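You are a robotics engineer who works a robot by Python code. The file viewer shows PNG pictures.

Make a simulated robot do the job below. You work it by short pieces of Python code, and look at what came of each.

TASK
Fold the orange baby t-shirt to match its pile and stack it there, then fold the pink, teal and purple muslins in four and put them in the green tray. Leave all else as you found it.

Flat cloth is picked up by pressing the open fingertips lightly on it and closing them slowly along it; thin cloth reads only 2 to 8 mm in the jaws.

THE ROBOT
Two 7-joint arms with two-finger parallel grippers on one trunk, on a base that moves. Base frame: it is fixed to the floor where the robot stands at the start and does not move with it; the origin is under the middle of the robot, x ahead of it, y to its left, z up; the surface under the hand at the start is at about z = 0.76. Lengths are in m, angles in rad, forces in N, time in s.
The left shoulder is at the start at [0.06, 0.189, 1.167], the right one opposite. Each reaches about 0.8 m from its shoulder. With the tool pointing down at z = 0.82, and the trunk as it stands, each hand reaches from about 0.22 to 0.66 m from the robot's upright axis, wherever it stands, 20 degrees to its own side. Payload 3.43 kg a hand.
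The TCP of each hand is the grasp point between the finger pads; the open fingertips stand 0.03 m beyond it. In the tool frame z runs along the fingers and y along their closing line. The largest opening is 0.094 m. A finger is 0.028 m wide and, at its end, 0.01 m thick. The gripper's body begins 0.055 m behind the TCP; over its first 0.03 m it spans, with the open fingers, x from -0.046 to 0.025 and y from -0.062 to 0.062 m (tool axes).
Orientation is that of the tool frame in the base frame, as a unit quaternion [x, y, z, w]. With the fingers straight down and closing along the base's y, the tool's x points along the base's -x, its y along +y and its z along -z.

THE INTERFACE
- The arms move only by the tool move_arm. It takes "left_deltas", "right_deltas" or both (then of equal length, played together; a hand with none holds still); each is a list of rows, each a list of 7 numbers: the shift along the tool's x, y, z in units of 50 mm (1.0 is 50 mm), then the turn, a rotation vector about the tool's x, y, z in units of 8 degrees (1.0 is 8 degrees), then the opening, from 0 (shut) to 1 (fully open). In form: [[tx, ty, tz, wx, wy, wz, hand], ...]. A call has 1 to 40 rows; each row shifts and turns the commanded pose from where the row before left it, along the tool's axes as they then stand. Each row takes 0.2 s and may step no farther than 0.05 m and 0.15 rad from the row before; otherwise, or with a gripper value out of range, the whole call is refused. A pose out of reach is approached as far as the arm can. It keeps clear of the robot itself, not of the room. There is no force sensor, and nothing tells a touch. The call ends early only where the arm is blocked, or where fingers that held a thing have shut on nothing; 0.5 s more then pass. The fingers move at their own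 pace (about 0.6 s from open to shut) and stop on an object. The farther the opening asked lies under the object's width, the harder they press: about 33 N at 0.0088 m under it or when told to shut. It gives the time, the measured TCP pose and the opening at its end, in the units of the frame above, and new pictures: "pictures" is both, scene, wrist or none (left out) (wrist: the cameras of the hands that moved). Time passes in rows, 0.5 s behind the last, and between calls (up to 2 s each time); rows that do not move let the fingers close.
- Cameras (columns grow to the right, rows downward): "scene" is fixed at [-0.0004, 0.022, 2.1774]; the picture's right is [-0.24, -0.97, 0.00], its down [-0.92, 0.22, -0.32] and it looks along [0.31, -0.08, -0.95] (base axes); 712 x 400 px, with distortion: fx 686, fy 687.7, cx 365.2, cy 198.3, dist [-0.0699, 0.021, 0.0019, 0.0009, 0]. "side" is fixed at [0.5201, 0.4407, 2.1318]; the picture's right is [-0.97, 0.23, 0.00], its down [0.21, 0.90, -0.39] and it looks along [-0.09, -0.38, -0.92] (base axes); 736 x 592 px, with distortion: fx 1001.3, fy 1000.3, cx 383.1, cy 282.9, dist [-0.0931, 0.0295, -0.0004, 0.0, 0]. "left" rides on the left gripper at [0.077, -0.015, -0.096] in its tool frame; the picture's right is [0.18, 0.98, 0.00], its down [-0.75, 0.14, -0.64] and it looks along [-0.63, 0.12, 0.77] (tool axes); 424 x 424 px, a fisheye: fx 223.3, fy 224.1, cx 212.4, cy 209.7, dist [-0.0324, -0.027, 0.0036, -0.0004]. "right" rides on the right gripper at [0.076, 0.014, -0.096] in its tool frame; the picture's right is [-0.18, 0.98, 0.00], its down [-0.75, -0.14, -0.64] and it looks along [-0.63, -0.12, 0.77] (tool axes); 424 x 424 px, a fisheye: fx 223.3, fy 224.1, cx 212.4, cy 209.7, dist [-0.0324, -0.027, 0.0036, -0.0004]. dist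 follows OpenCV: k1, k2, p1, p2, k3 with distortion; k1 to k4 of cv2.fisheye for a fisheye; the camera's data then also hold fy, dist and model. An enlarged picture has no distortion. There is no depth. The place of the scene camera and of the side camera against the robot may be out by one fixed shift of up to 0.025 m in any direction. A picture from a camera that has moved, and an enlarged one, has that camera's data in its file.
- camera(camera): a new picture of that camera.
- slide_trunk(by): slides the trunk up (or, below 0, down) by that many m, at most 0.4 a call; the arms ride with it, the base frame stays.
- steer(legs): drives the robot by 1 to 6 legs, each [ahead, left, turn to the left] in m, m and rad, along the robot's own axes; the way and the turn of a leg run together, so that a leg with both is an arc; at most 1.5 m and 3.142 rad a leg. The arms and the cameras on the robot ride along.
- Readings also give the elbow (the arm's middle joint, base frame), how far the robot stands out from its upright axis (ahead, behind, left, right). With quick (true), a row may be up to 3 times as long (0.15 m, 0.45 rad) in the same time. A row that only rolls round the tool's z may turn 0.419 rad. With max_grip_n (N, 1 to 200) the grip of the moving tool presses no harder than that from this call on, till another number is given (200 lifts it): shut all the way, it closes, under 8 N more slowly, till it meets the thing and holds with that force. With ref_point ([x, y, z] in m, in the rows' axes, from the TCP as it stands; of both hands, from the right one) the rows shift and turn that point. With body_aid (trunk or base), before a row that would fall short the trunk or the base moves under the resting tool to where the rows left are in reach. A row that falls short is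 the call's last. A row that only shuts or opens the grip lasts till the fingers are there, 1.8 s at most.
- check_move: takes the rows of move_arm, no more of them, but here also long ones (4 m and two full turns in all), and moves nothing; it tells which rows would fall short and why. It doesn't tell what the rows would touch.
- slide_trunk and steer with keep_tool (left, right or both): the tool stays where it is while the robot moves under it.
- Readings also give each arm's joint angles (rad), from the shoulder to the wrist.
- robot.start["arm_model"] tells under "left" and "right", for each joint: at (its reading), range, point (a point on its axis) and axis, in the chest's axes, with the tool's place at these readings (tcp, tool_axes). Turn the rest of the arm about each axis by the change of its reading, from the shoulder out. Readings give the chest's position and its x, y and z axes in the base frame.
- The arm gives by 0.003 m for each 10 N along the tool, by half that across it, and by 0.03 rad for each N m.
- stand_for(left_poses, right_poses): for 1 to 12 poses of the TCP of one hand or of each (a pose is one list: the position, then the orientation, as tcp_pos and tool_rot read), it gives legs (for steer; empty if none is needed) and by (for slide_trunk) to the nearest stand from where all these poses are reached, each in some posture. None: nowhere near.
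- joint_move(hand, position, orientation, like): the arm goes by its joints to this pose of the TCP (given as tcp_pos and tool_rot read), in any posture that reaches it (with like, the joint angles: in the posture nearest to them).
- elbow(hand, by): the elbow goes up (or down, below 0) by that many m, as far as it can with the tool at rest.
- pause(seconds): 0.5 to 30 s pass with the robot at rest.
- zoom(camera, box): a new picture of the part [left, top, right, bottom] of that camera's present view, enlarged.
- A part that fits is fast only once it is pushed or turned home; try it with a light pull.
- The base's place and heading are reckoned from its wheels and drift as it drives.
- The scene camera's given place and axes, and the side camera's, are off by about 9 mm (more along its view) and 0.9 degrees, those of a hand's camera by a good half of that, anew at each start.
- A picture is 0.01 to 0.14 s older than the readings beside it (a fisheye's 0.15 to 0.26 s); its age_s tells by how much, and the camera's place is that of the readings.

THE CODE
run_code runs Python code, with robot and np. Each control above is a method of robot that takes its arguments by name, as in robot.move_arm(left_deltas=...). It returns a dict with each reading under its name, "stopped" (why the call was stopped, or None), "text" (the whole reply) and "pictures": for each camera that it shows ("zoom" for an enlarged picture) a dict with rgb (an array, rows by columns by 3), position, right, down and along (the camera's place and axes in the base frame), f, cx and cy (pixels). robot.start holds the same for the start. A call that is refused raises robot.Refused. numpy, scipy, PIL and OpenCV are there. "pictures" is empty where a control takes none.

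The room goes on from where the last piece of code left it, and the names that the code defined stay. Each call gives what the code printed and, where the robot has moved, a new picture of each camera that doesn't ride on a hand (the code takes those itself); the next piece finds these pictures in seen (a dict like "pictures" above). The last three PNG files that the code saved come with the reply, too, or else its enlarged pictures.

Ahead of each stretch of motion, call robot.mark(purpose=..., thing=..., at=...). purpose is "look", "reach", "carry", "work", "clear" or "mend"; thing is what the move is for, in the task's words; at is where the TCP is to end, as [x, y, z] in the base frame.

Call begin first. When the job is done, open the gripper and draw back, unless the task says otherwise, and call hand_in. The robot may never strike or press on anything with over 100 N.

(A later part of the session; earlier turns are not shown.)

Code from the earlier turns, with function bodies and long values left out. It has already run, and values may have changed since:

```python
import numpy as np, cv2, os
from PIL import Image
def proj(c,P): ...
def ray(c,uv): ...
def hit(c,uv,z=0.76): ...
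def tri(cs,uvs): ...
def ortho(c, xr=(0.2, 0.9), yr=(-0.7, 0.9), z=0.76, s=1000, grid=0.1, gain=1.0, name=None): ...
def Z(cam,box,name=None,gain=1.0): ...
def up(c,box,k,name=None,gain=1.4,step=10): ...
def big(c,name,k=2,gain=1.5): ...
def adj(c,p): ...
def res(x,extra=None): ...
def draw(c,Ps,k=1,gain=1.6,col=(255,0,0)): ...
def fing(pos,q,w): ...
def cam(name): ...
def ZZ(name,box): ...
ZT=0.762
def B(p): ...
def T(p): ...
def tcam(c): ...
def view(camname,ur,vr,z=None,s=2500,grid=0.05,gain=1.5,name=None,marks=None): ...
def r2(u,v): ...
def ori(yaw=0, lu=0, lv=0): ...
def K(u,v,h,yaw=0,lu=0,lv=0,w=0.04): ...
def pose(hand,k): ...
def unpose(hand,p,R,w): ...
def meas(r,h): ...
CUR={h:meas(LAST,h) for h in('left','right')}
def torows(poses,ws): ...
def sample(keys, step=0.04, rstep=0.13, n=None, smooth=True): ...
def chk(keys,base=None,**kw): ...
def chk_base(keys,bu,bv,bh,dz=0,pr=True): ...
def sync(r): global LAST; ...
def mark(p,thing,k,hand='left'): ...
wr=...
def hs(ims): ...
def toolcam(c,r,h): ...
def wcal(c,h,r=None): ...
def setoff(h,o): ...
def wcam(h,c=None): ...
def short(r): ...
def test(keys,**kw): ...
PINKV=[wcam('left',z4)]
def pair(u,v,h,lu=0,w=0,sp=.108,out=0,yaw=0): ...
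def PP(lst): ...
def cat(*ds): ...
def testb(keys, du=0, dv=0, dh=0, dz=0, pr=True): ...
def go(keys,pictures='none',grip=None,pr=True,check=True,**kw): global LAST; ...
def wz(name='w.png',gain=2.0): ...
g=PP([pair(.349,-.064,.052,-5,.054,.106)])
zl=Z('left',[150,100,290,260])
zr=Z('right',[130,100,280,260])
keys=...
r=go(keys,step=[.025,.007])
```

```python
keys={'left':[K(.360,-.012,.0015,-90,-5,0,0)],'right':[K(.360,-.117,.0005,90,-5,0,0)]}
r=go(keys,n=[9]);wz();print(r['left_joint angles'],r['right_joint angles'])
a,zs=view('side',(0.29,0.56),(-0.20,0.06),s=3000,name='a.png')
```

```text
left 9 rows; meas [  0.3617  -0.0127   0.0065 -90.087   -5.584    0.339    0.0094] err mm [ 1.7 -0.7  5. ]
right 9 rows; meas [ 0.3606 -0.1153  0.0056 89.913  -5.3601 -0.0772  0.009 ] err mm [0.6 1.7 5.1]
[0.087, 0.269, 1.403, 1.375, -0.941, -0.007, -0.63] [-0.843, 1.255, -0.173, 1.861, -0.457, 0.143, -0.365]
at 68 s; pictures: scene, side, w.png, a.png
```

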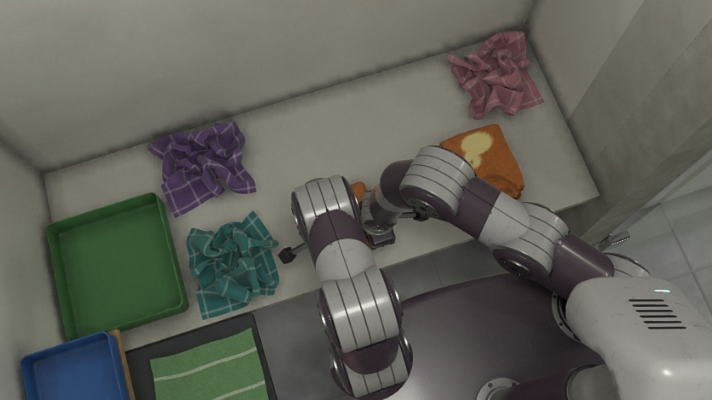

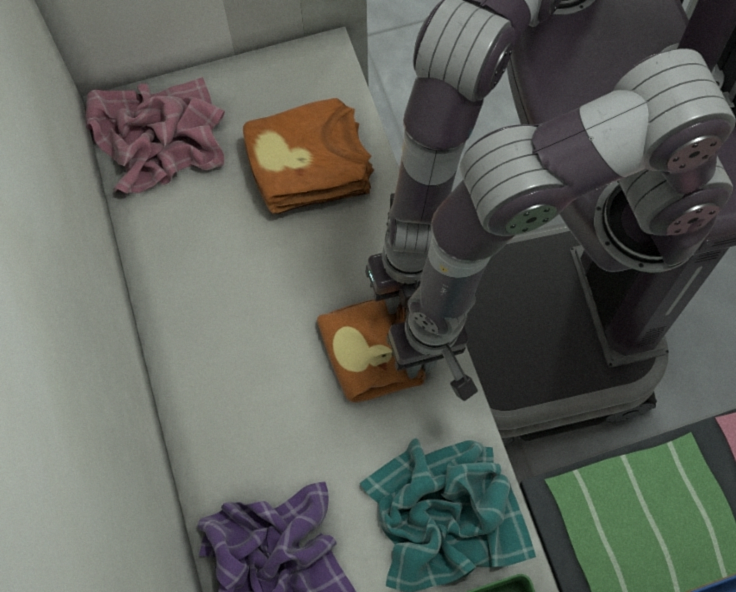

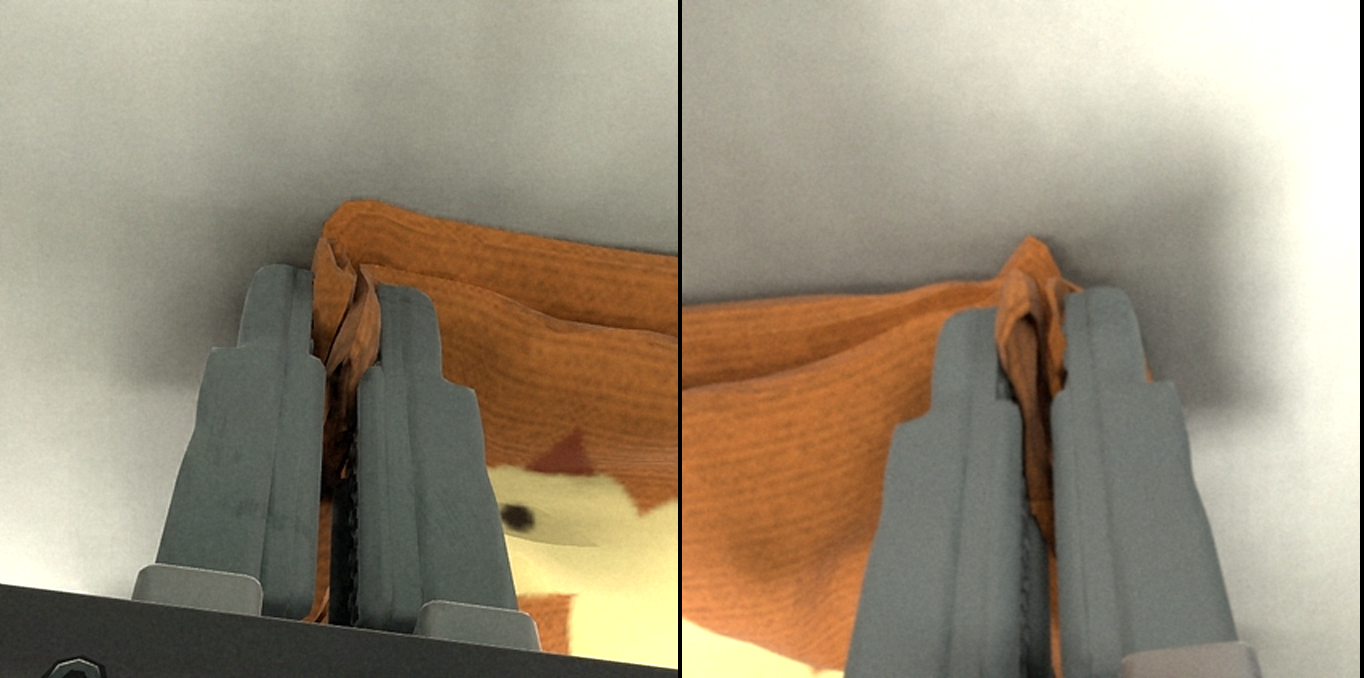

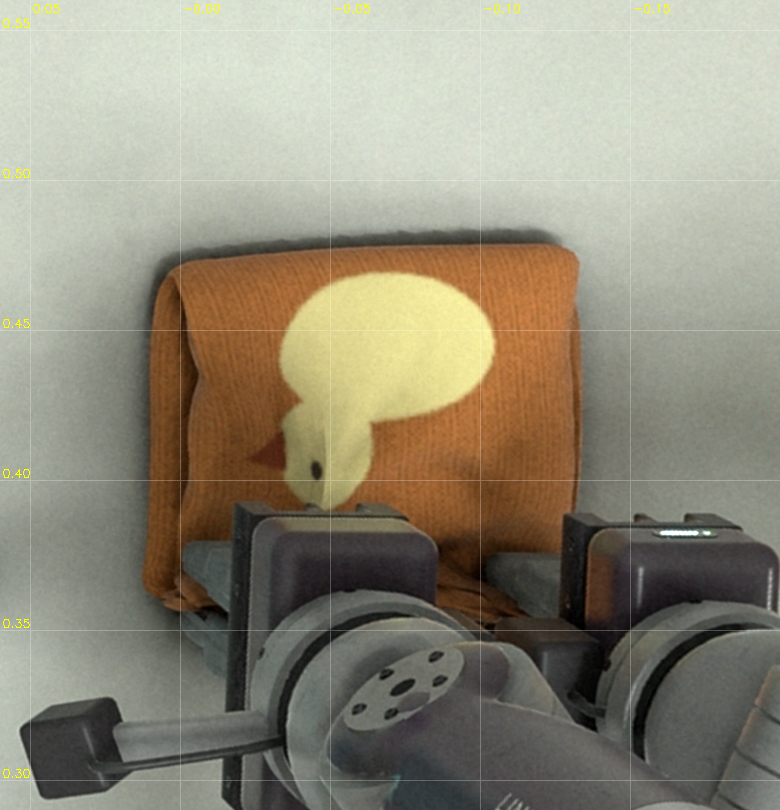

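```python
SP=.105
up_=PP([pair(.372,-.0645,.045,-5,sp=SP),pair(.42,-.075,.125,-4,sp=SP),pair(.46,-.18,.198,-4,sp=SP),pair(.495,-.38,.20,-8,sp=SP)])
for lu in(-20,-16,-12):
    dn=PP([pair(.487,-.38,.177,-8,sp=SP),pair(.45,-.38,.143,lu*.6,sp=SP),pair(.408,-.38,.103,lu*.85,sp=SP),pair(.383,-.38,.078,lu,sp=SP),pair(.37,-.38,.125,lu*.7,.03,sp=SP)])
    ok=test(cat(up_,dn),step=.03);print(lu,ok)
    if ok:break
if ok:
    mark('carry','orange baby t-shirt',dn['left'][-2])
    r=go(up_,step=[.02,.028,.035,.035],pictures='wrist');wr(r,gain=1.8)
```

```text
-20 True
left 17 rows; meas [  0.4966  -0.3276   0.1986 -90.0022  -7.9501   0.0366   0.009 ] err mm [ 1.6 -0.1 -1.4]
right 17 rows; meas [ 0.4955 -0.4324  0.1992 89.9203 -7.8863 -0.2048  0.0082] err mm [ 0.5  0.1 -0.8]
at 76 s; pictures: scene, side, w.png
```

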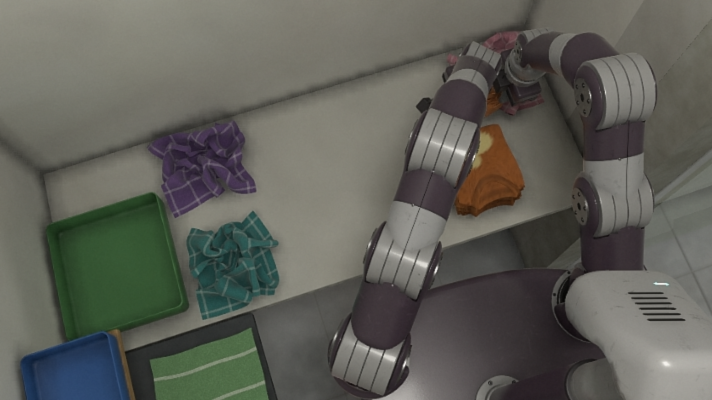

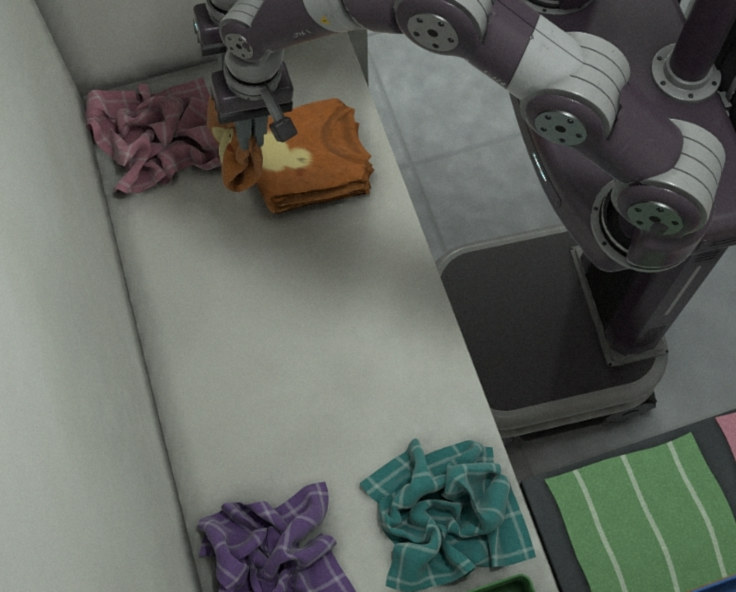

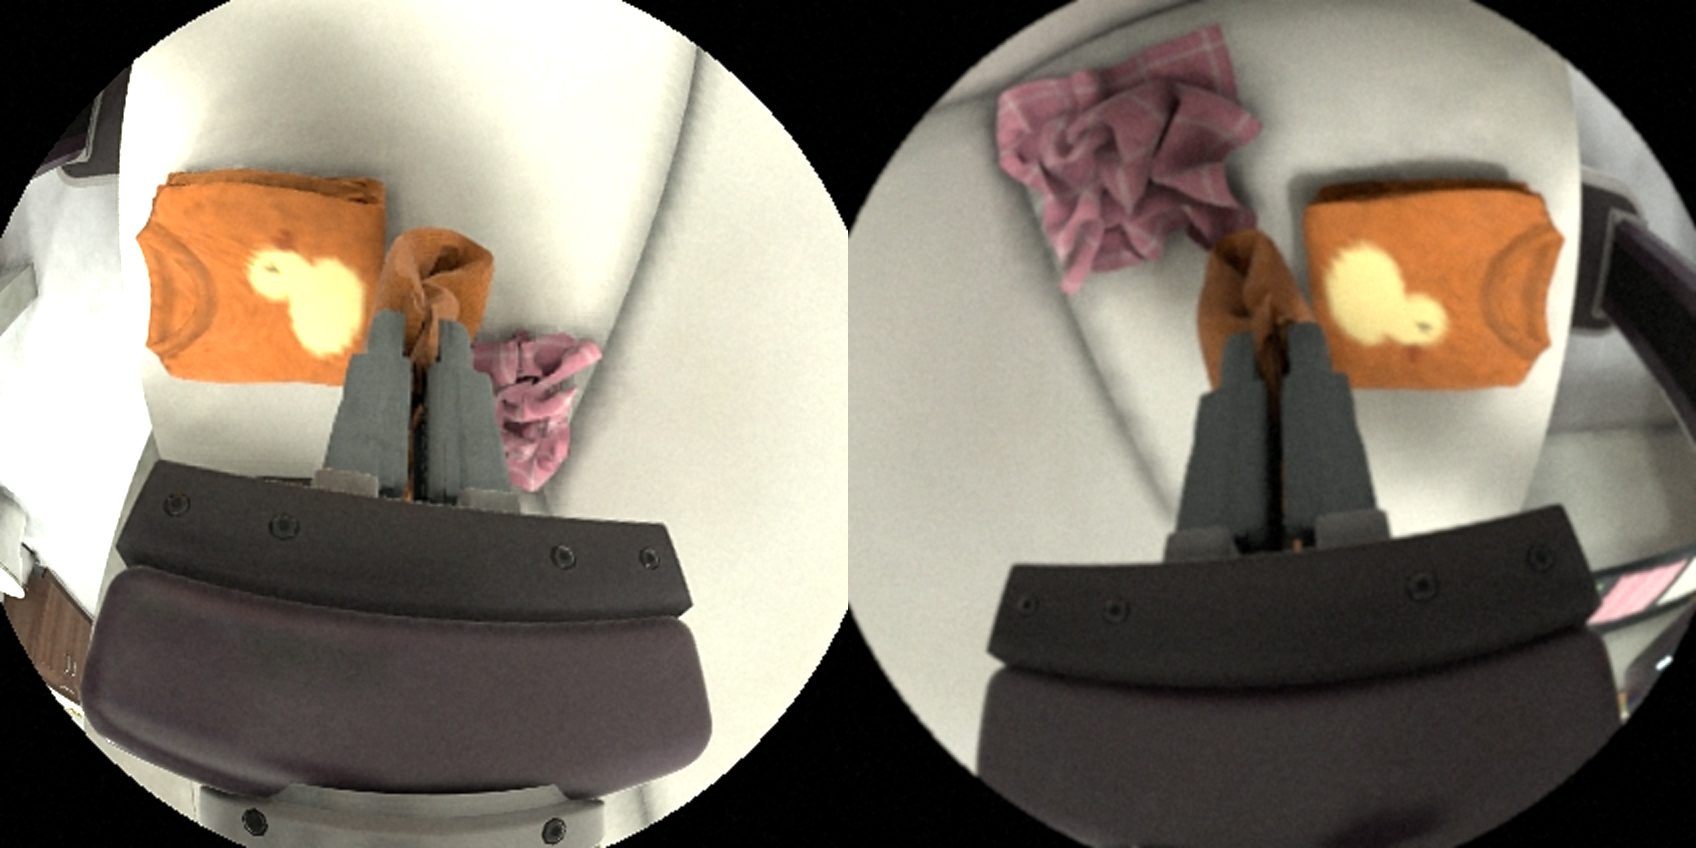

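```python
z1=ZZ('side',[190,100,300,210]);z2=Z('left',[170,95,270,175]);z3=Z('right',[65,5,215,155]);PINKV.append(wcam('right',z3))
Image.fromarray(hs([big(z1,None,1,1.8),big(z2,None,1.5,1.6)])).save('a.png');big(z3,'b.png',2,2)
```

```text
at 76 s; pictures: a.png, b.png
```

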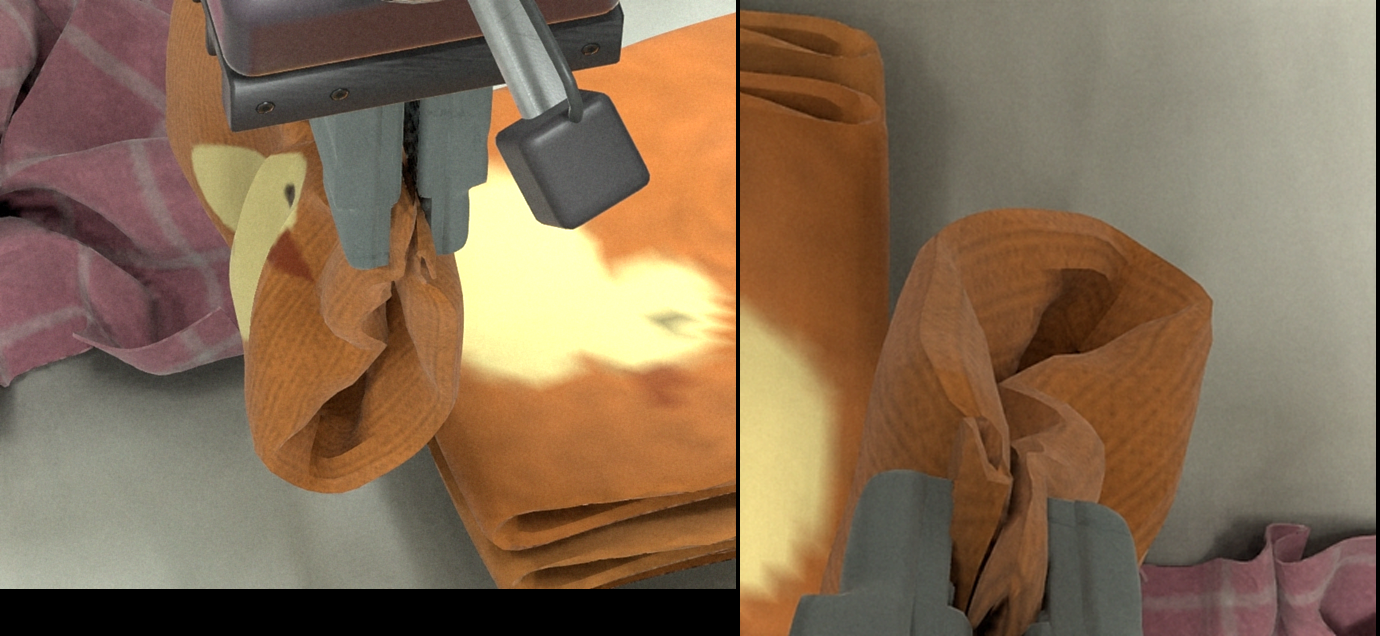

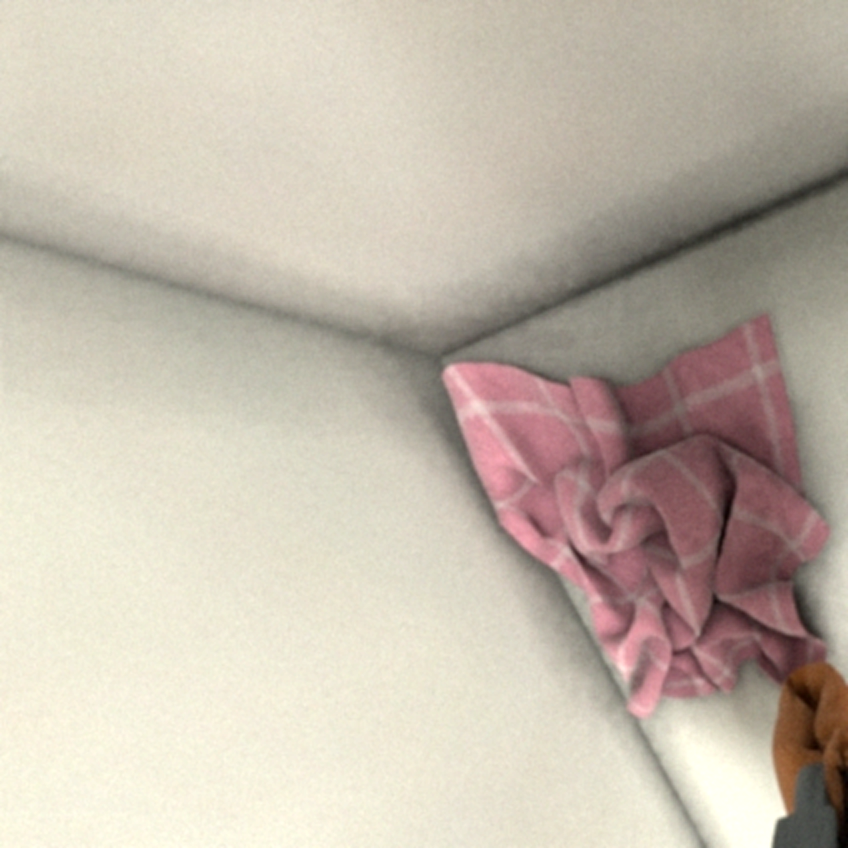

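```python
dn=PP([pair(.478,-.38,.165,-9,sp=SP),pair(.445,-.38,.135,-13,sp=SP),pair(.408,-.38,.10,-17,sp=SP),pair(.385,-.38,.076,-20,sp=SP)])
r=go(dn,step=.016,pictures='wrist');wr(r,gain=1.8)
a,zs=view('side',(0.29,0.56),(-0.50,-0.24),z=.835,s=3000);b,zs=view('scene',(0.29,0.56),(-0.50,-0.24),z=.835,s=3000);Image.fromarray(hs([a,b])).save('a.png')
```

```text
left 13 rows; meas [  0.3869  -0.3275   0.0746 -89.8491 -20.1291   0.1538   0.009 ] err mm [ 1.9 -0.  -1.4]
right 13 rows; meas [  0.3867  -0.4326   0.0766  90.0649 -19.4777   0.1397   0.0082] err mm [ 1.7 -0.1  0.6]
at 79 s; pictures: scene, side, w.png, a.png
```

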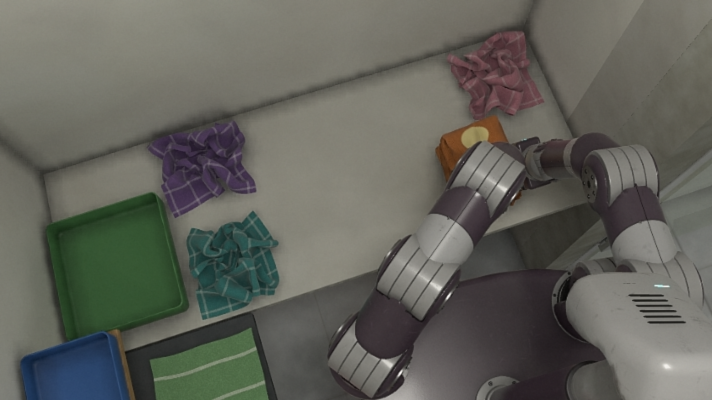

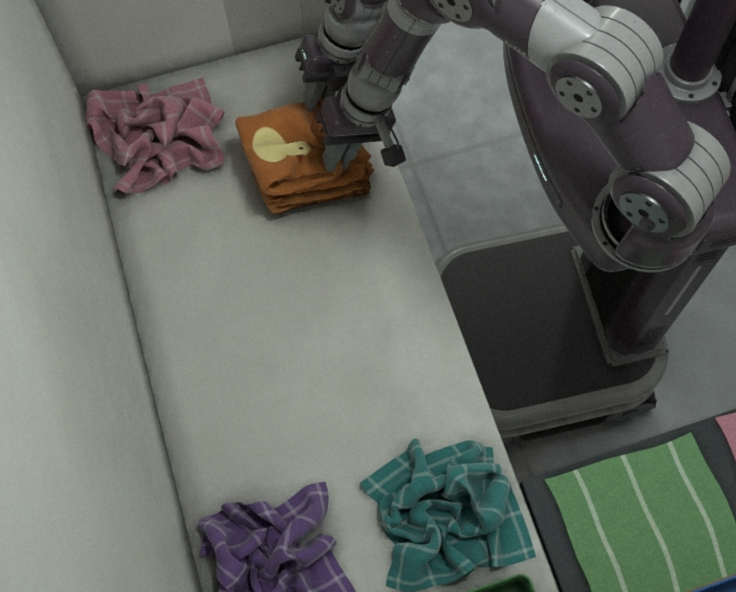

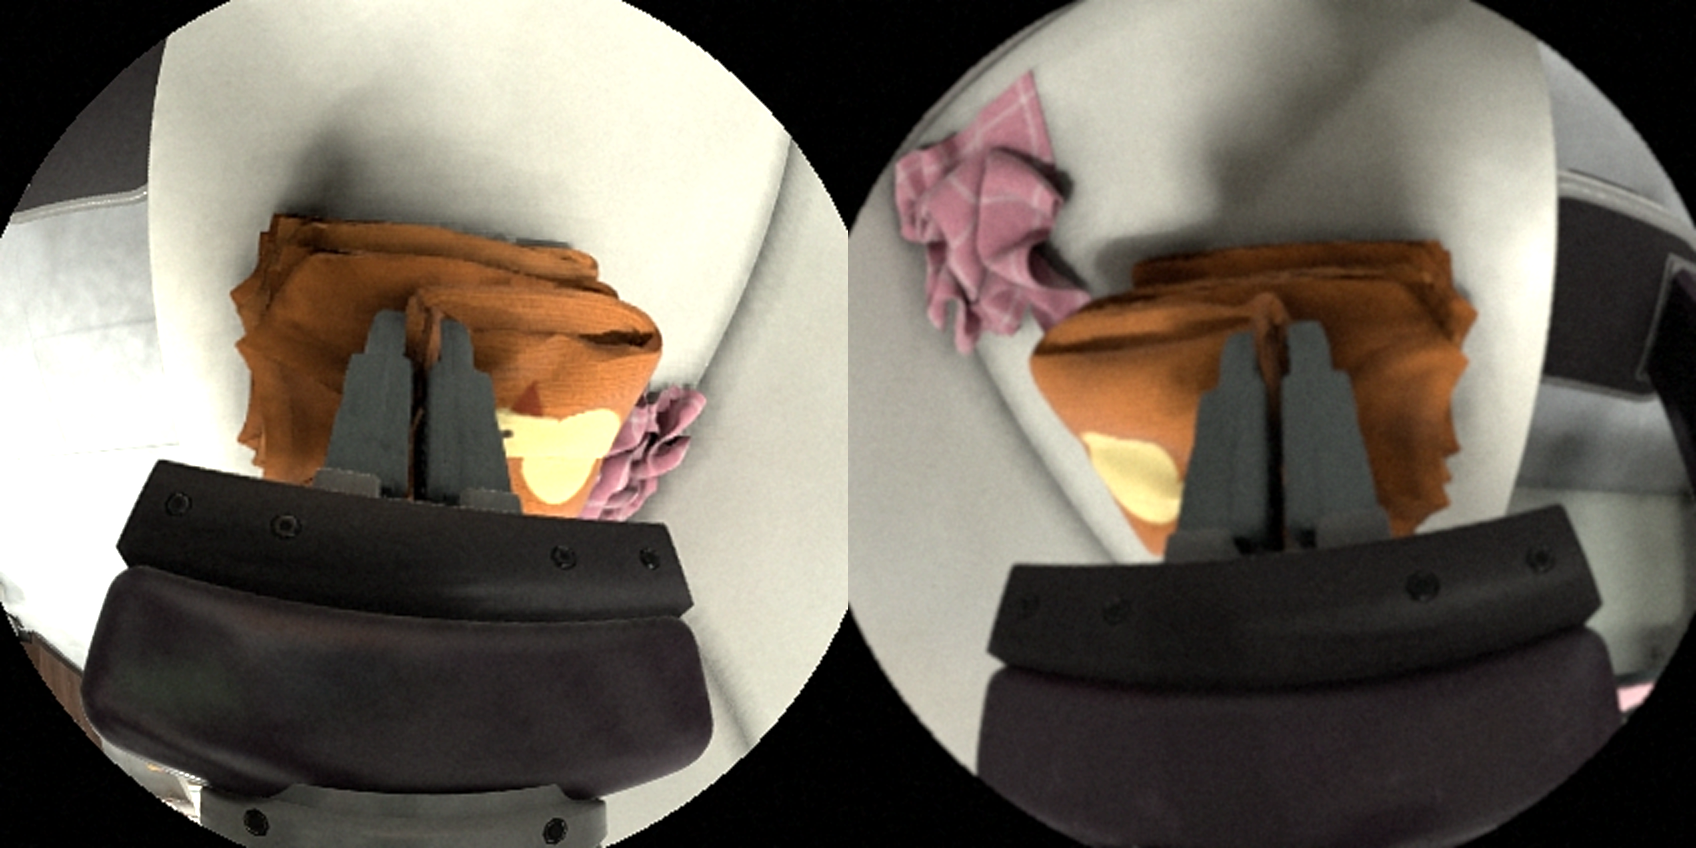

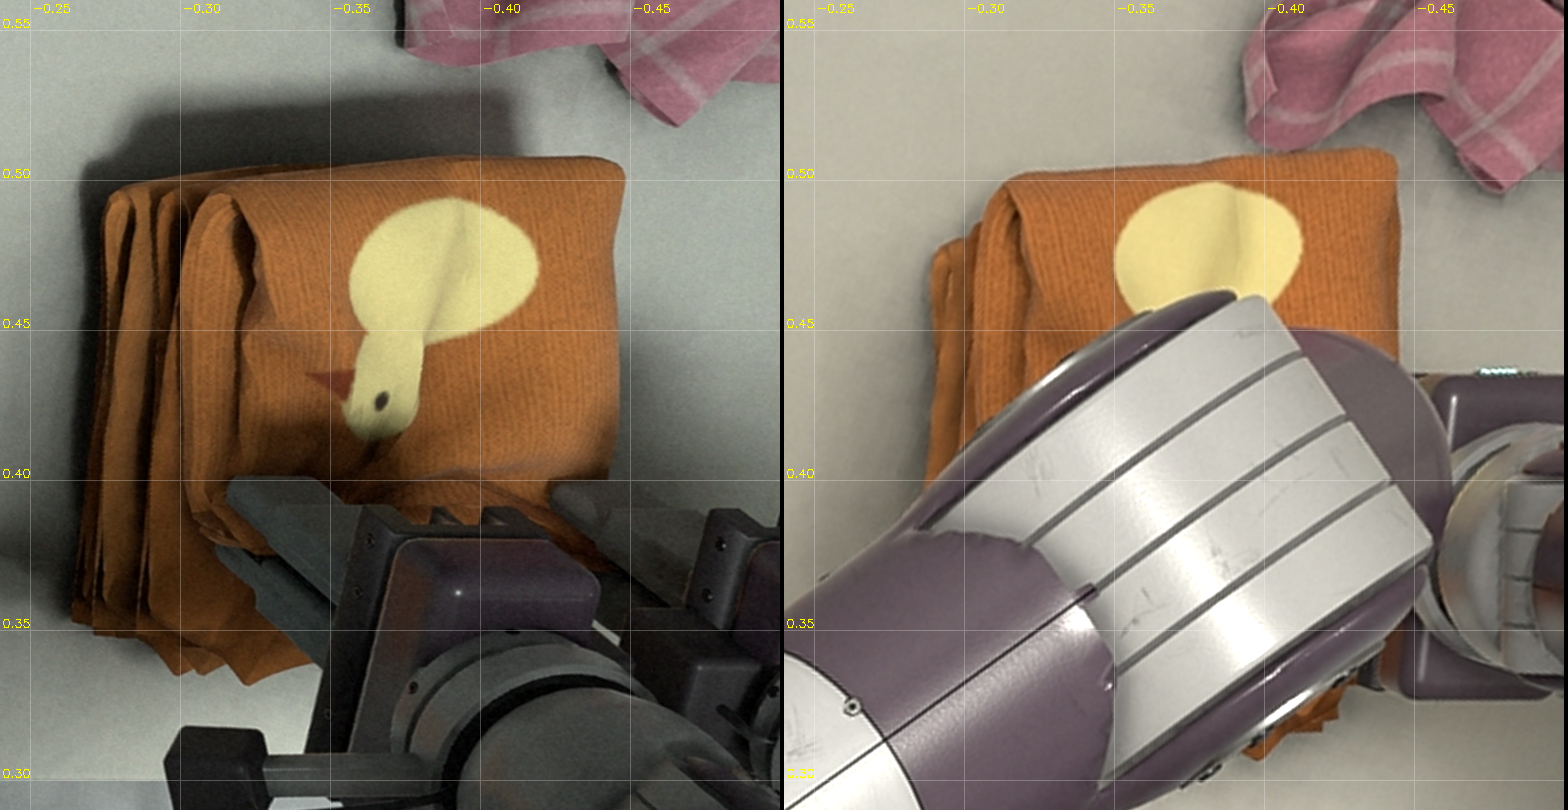

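```python
rel=PP([pair(.382,-.38,.076,-20,0,sp=SP+.005),pair(.374,-.38,.084,-17,.035,sp=SP+.005),pair(.358,-.38,.108,-11,.05,sp=SP+.005),pair(.365,-.375,.15,-5,.05,sp=SP+.02)])
mark('clear','orange baby t-shirt',rel['left'][-1])
r=go(rel,n=[1,4,3,2],pictures='wrist');wr(r,gain=1.8)
zl=Z('left',[120,100,290,260]);zr=Z('right',[130,100,300,260]);Image.fromarray(hs([big(zl,None,2,1.9),big(zr,None,2,1.9)])).save('w.png')
big(ZZ('side',[225,85,385,225]),'a.png',1.4,1.8)
```

```text
left 10 rows; meas [  0.3672  -0.3116   0.1486 -90.0096  -5.0328  -0.0955   0.0503] err mm [ 2.2  0.9 -1.4]
right 10 rows; meas [ 0.3653 -0.4365  0.1495 90.0751 -5.2824 -0.1694  0.0503] err mm [ 0.3  1.  -0.5]
at 83 s; pictures: scene, side, w.png, a.png
```

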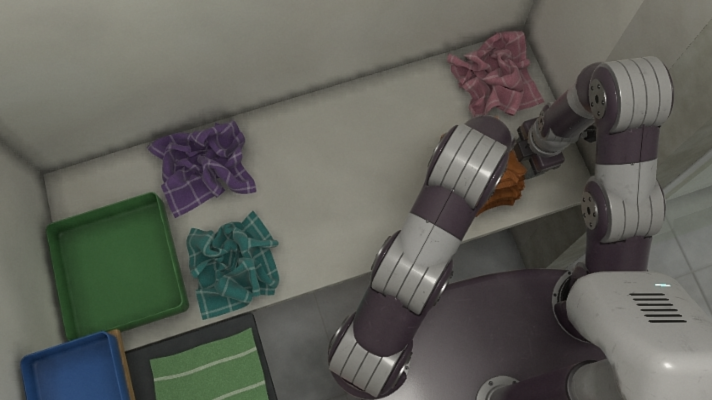

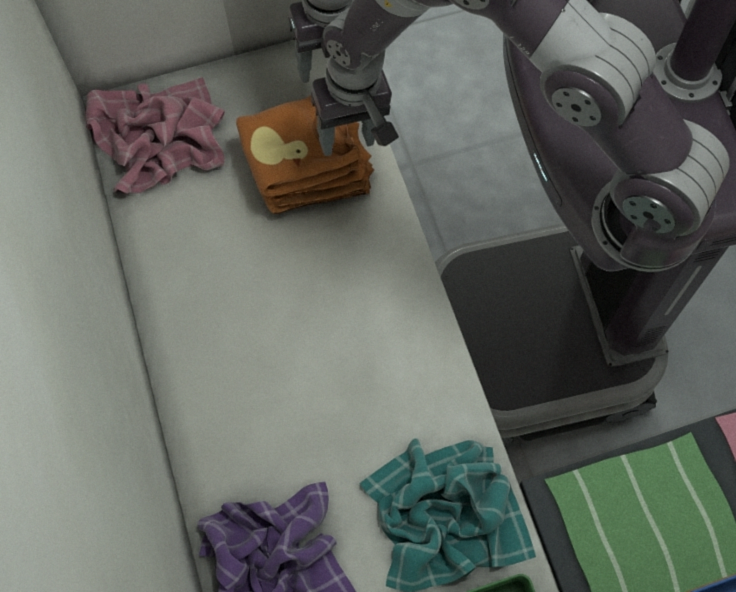

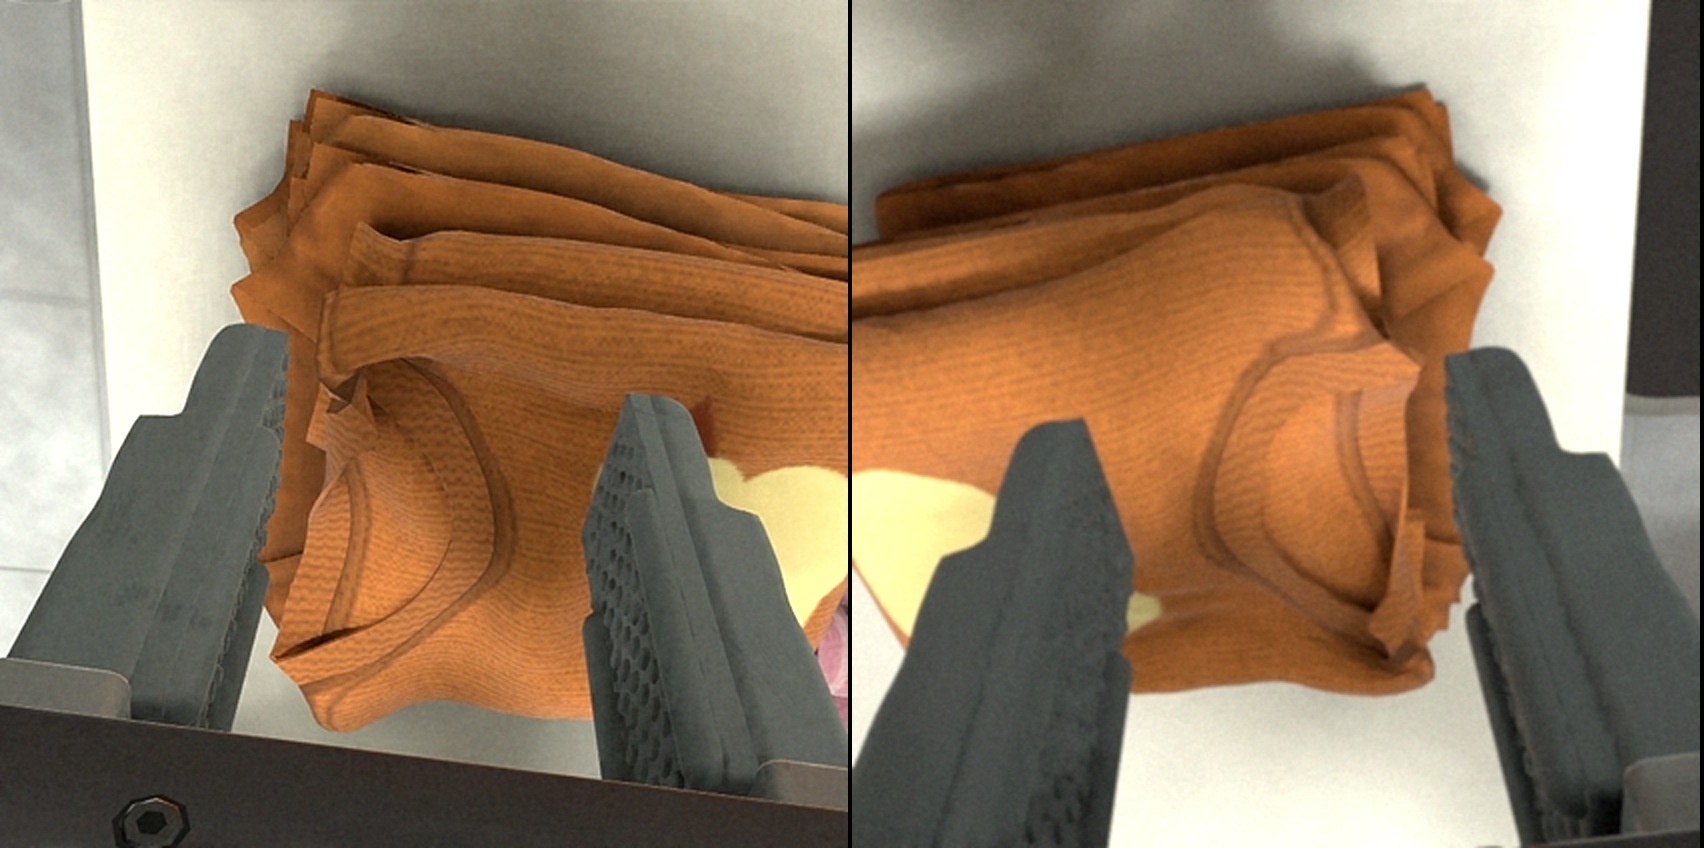

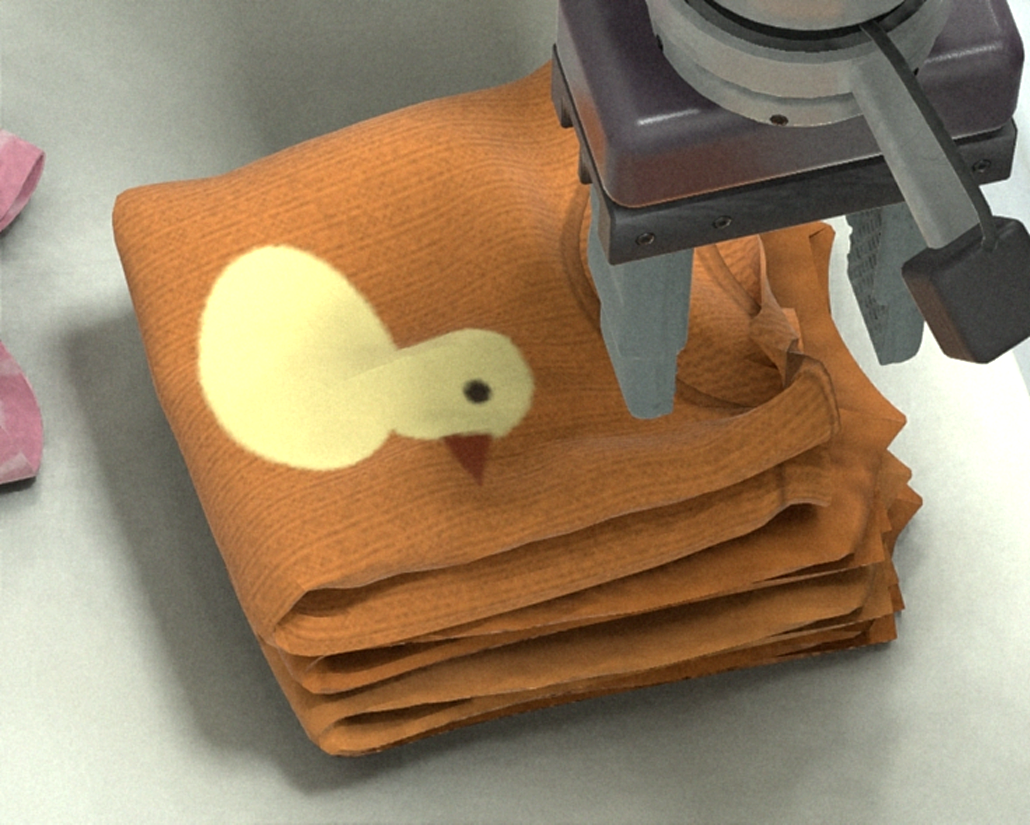

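```python
cl=wcam('left',zl);cr=wcam('right',zr);zs=ZZ('side',[225,85,385,225]);cs=tcam(zs)
L=lambda u,v:((u+.5)/2-.5,(v+.5)/2-.5);Rr=lambda u,v:L(u-852,v);Sd=lambda u,v:((u+.5)/1.4-.5,(v+.5)/1.4-.5)
for n,cc,uv in[('collar R',[cl,cr],[L(273,657),Rr(1420,368)]),('shoulder R',[cl,cr],[L(322,722),Rr(1290,198)]),('shoulder L',[cl,cs],[L(325,295),Sd(836,437)]),('hem L',[cl,cs],[L(357,226),Sd(829,505)]),('neck',[cl,cr],[L(512,540),Rr(1203,510)]),('pile collar L',[cl,cs],[L(231,292),Sd(906,420)]),('beak',[cl,cs],[L(706,399),Sd(482,487)])]:
    P,e=tri(cc,uv);print(n,P-[0,0,ZT],np.round(e,4))
Image.fromarray(hs([big(Z('right',[215,125,290,195]),None,2,1.9),big(Z('left',[160,135,230,215]),None,2,1.9)])).save('w.png')
big(ZZ('scene',[470,140,540,215]),'a.png',1.5,1.9)
```

```text
collar R [ 0.3435 -0.4181  0.0934] [0.0011 0.0011]
shoulder R [ 0.3622 -0.4528  0.0853] [0.004 0.004]
shoulder L [ 0.3474 -0.3304  0.0592] [0. 0.]
hem L [ 0.3536 -0.3162  0.0512] [0.0004 0.0004]
neck [ 0.4008 -0.38    0.0821] [0.0004 0.0004]
pile collar L [ 0.3228 -0.3493  0.0231] [0.0002 0.0002]
beak [ 0.4388 -0.3327  0.081 ] [0.0005 0.0005]
at 83 s; pictures: w.png, a.png
```

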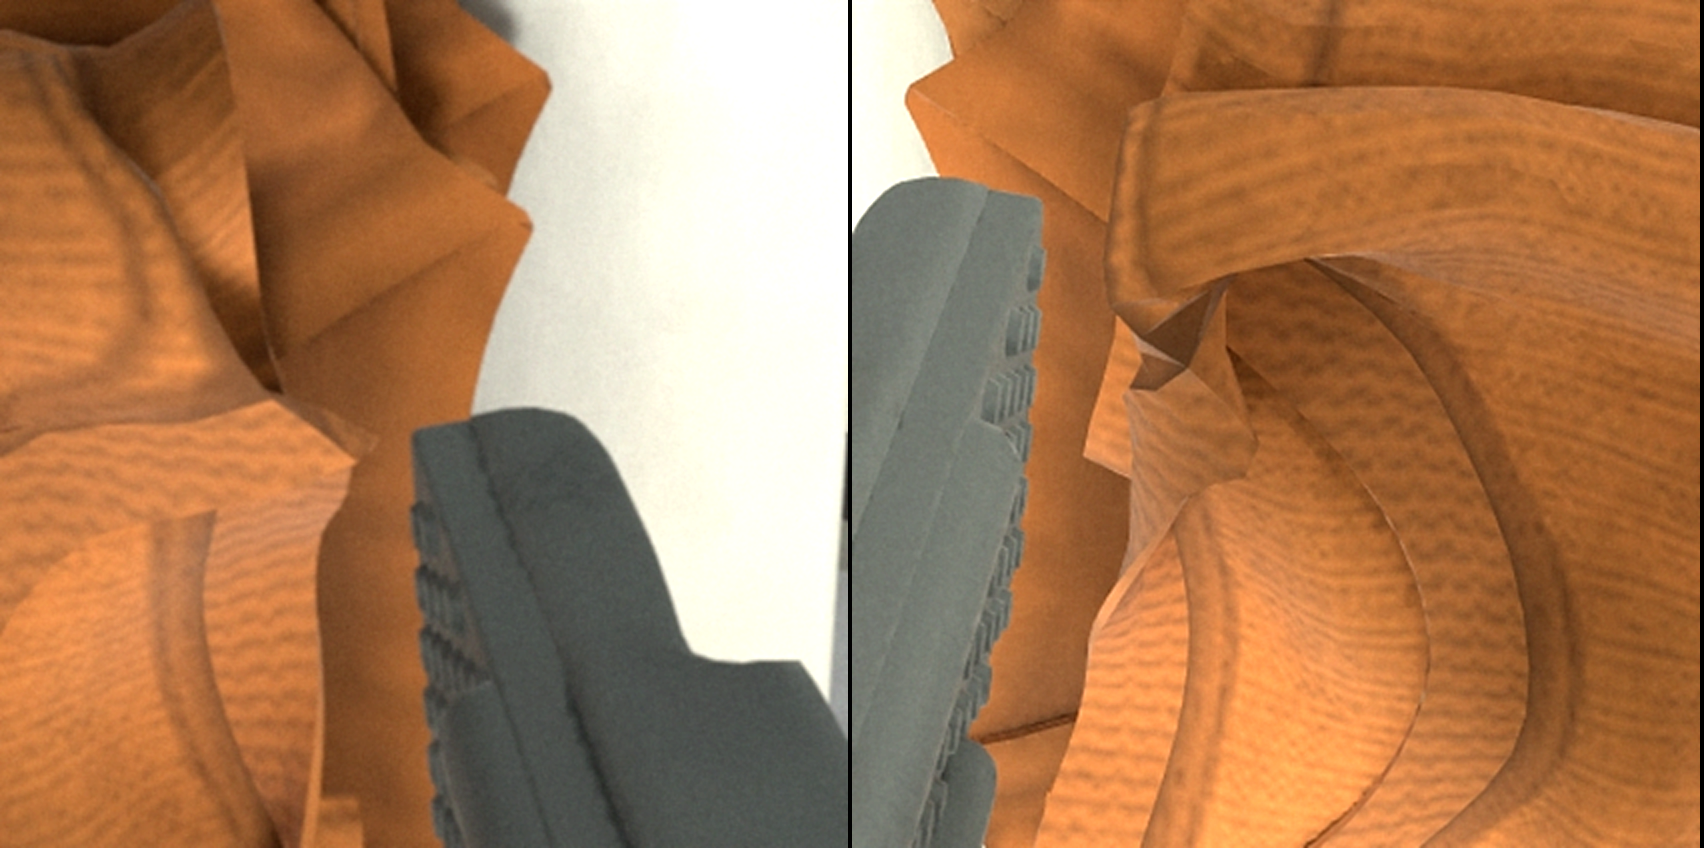

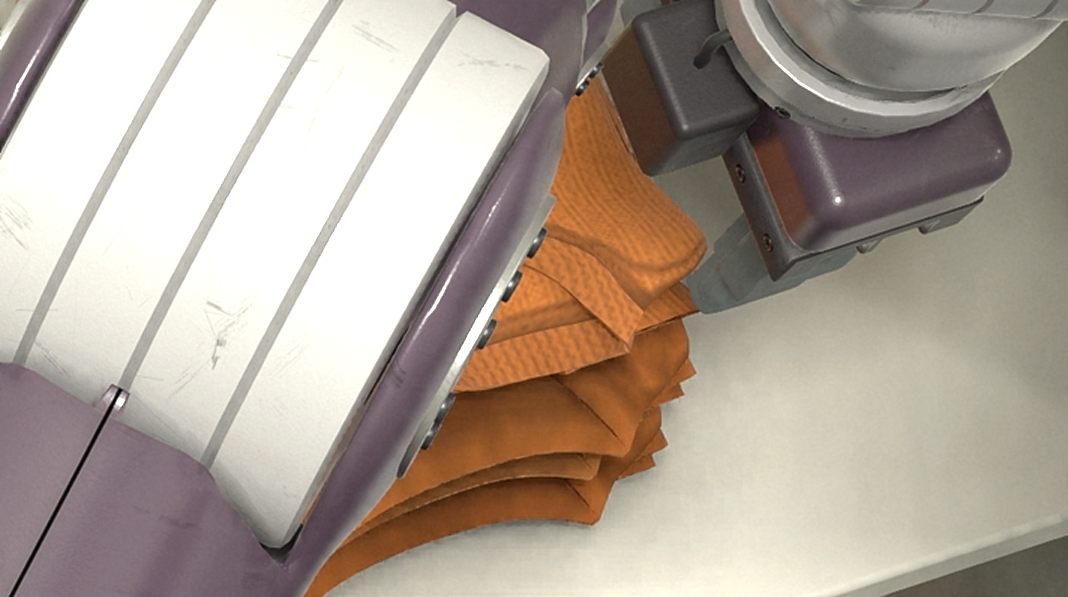

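```python
z1=ZZ('side',[165,95,240,185]);z2=ZZ('scene',[455,80,530,125]);z3=ZZ('side',[85,110,185,200])
Image.fromarray(hs([big(z1,None,1.1,1.9),big(z3,None,1.1,1.9)])).save('a.png');
z4=ZZ('scene',[440,25,550,125])
Image.fromarray(hs([big(z2,None,1.1,1.8),big(z4,None,1.1,1.8)])).save('b.png')
wr(gain=1.8)
```

```text
at 83 s; pictures: a.png, b.png, w.png
```

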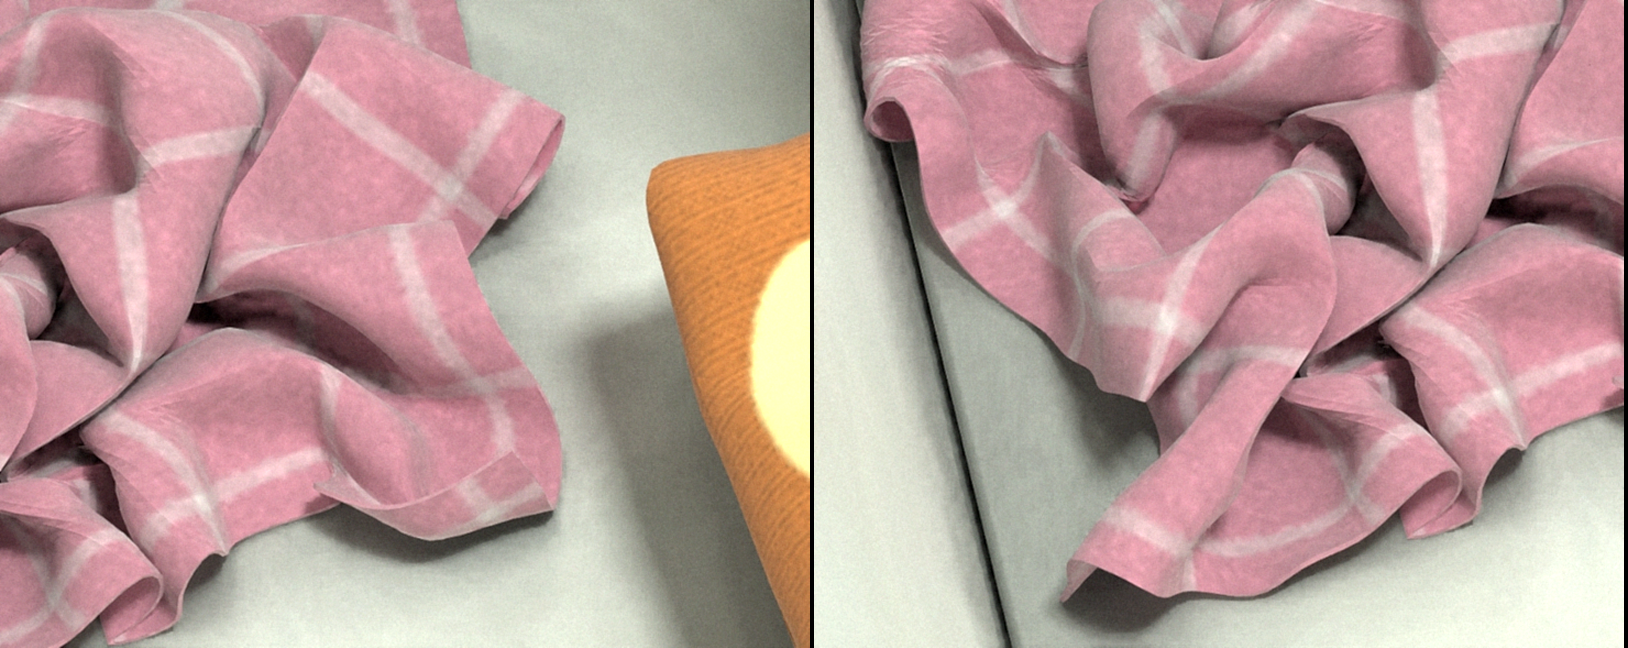

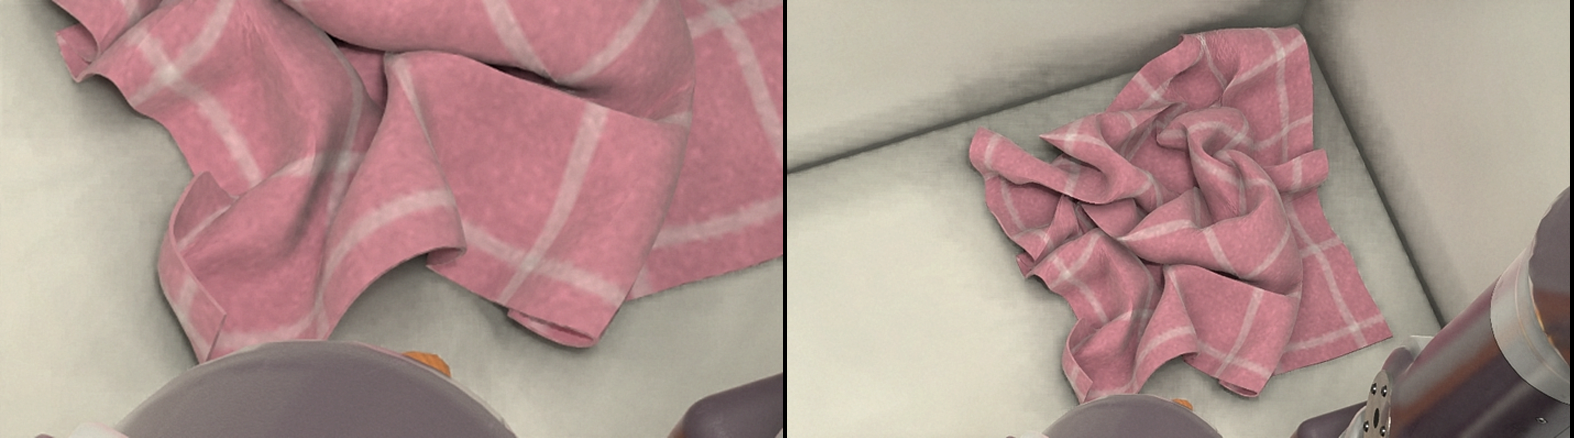

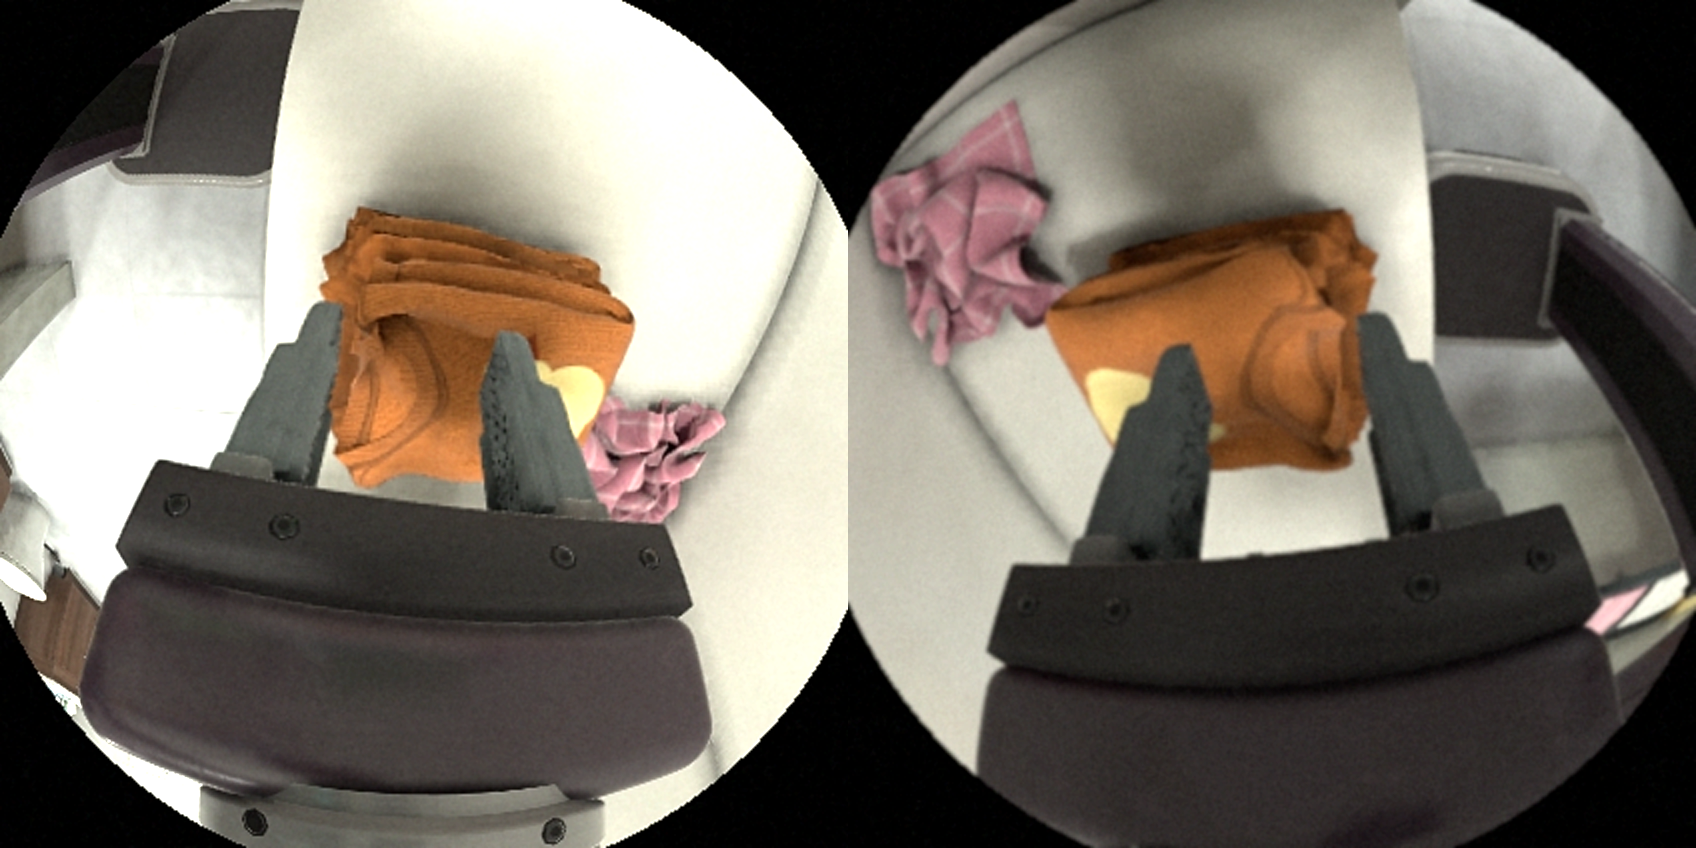

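```python
def px(u,v,k,off=0): return ((u-off+.5)/k-.5,(v+.5)/k-.5)
def t3(n,cs,uvs):
    P,e=tri([c if c.get('T') else tcam(c) for c in cs],uvs);print(n,P-[0,0,ZT],np.round(e,4));return P
t3('B corner',[z1,z2],[px(515,452,1.1),px(225,316,1.1)])
t3('B wall far',[z1,z2],[px(317,485,1.1),px(210,172,1.1)])
t3('B base',[z1,z2],[px(553,510,1.1),px(203,362,1.1)])
t3('B cross',[z1,z2],[px(487,511,1.1),px(183,280,1.1)])
t3('near arch',[z1,z2],[px(455,222,1.1),px(465,246,1.1)])
t3('C',[z3,z4],[px(1072,562,1.1,814),px(976,128,1.1,787)])
print(T(hit(z3,px(1063,603,1.1,814),ZT+.01)))
```

```text
B corner [ 0.5475 -0.419   0.0254] [0.0001 0.0001]
B wall far [ 0.5904 -0.4347  0.0086] [0.0003 0.0003]
B base [ 0.544  -0.414   0.0086] [0.0014 0.0014]
B cross [ 0.5584 -0.4114  0.0227] [0.0031 0.0031]
near arch [ 0.5457 -0.4781  0.0266] [0.0004 0.0004]
C [ 0.7097 -0.4176  0.0228] [0.0011 0.0011]
[ 0.7158 -0.4173  0.772 ]
at 83 s; pictures: none, as the robot has not moved
```

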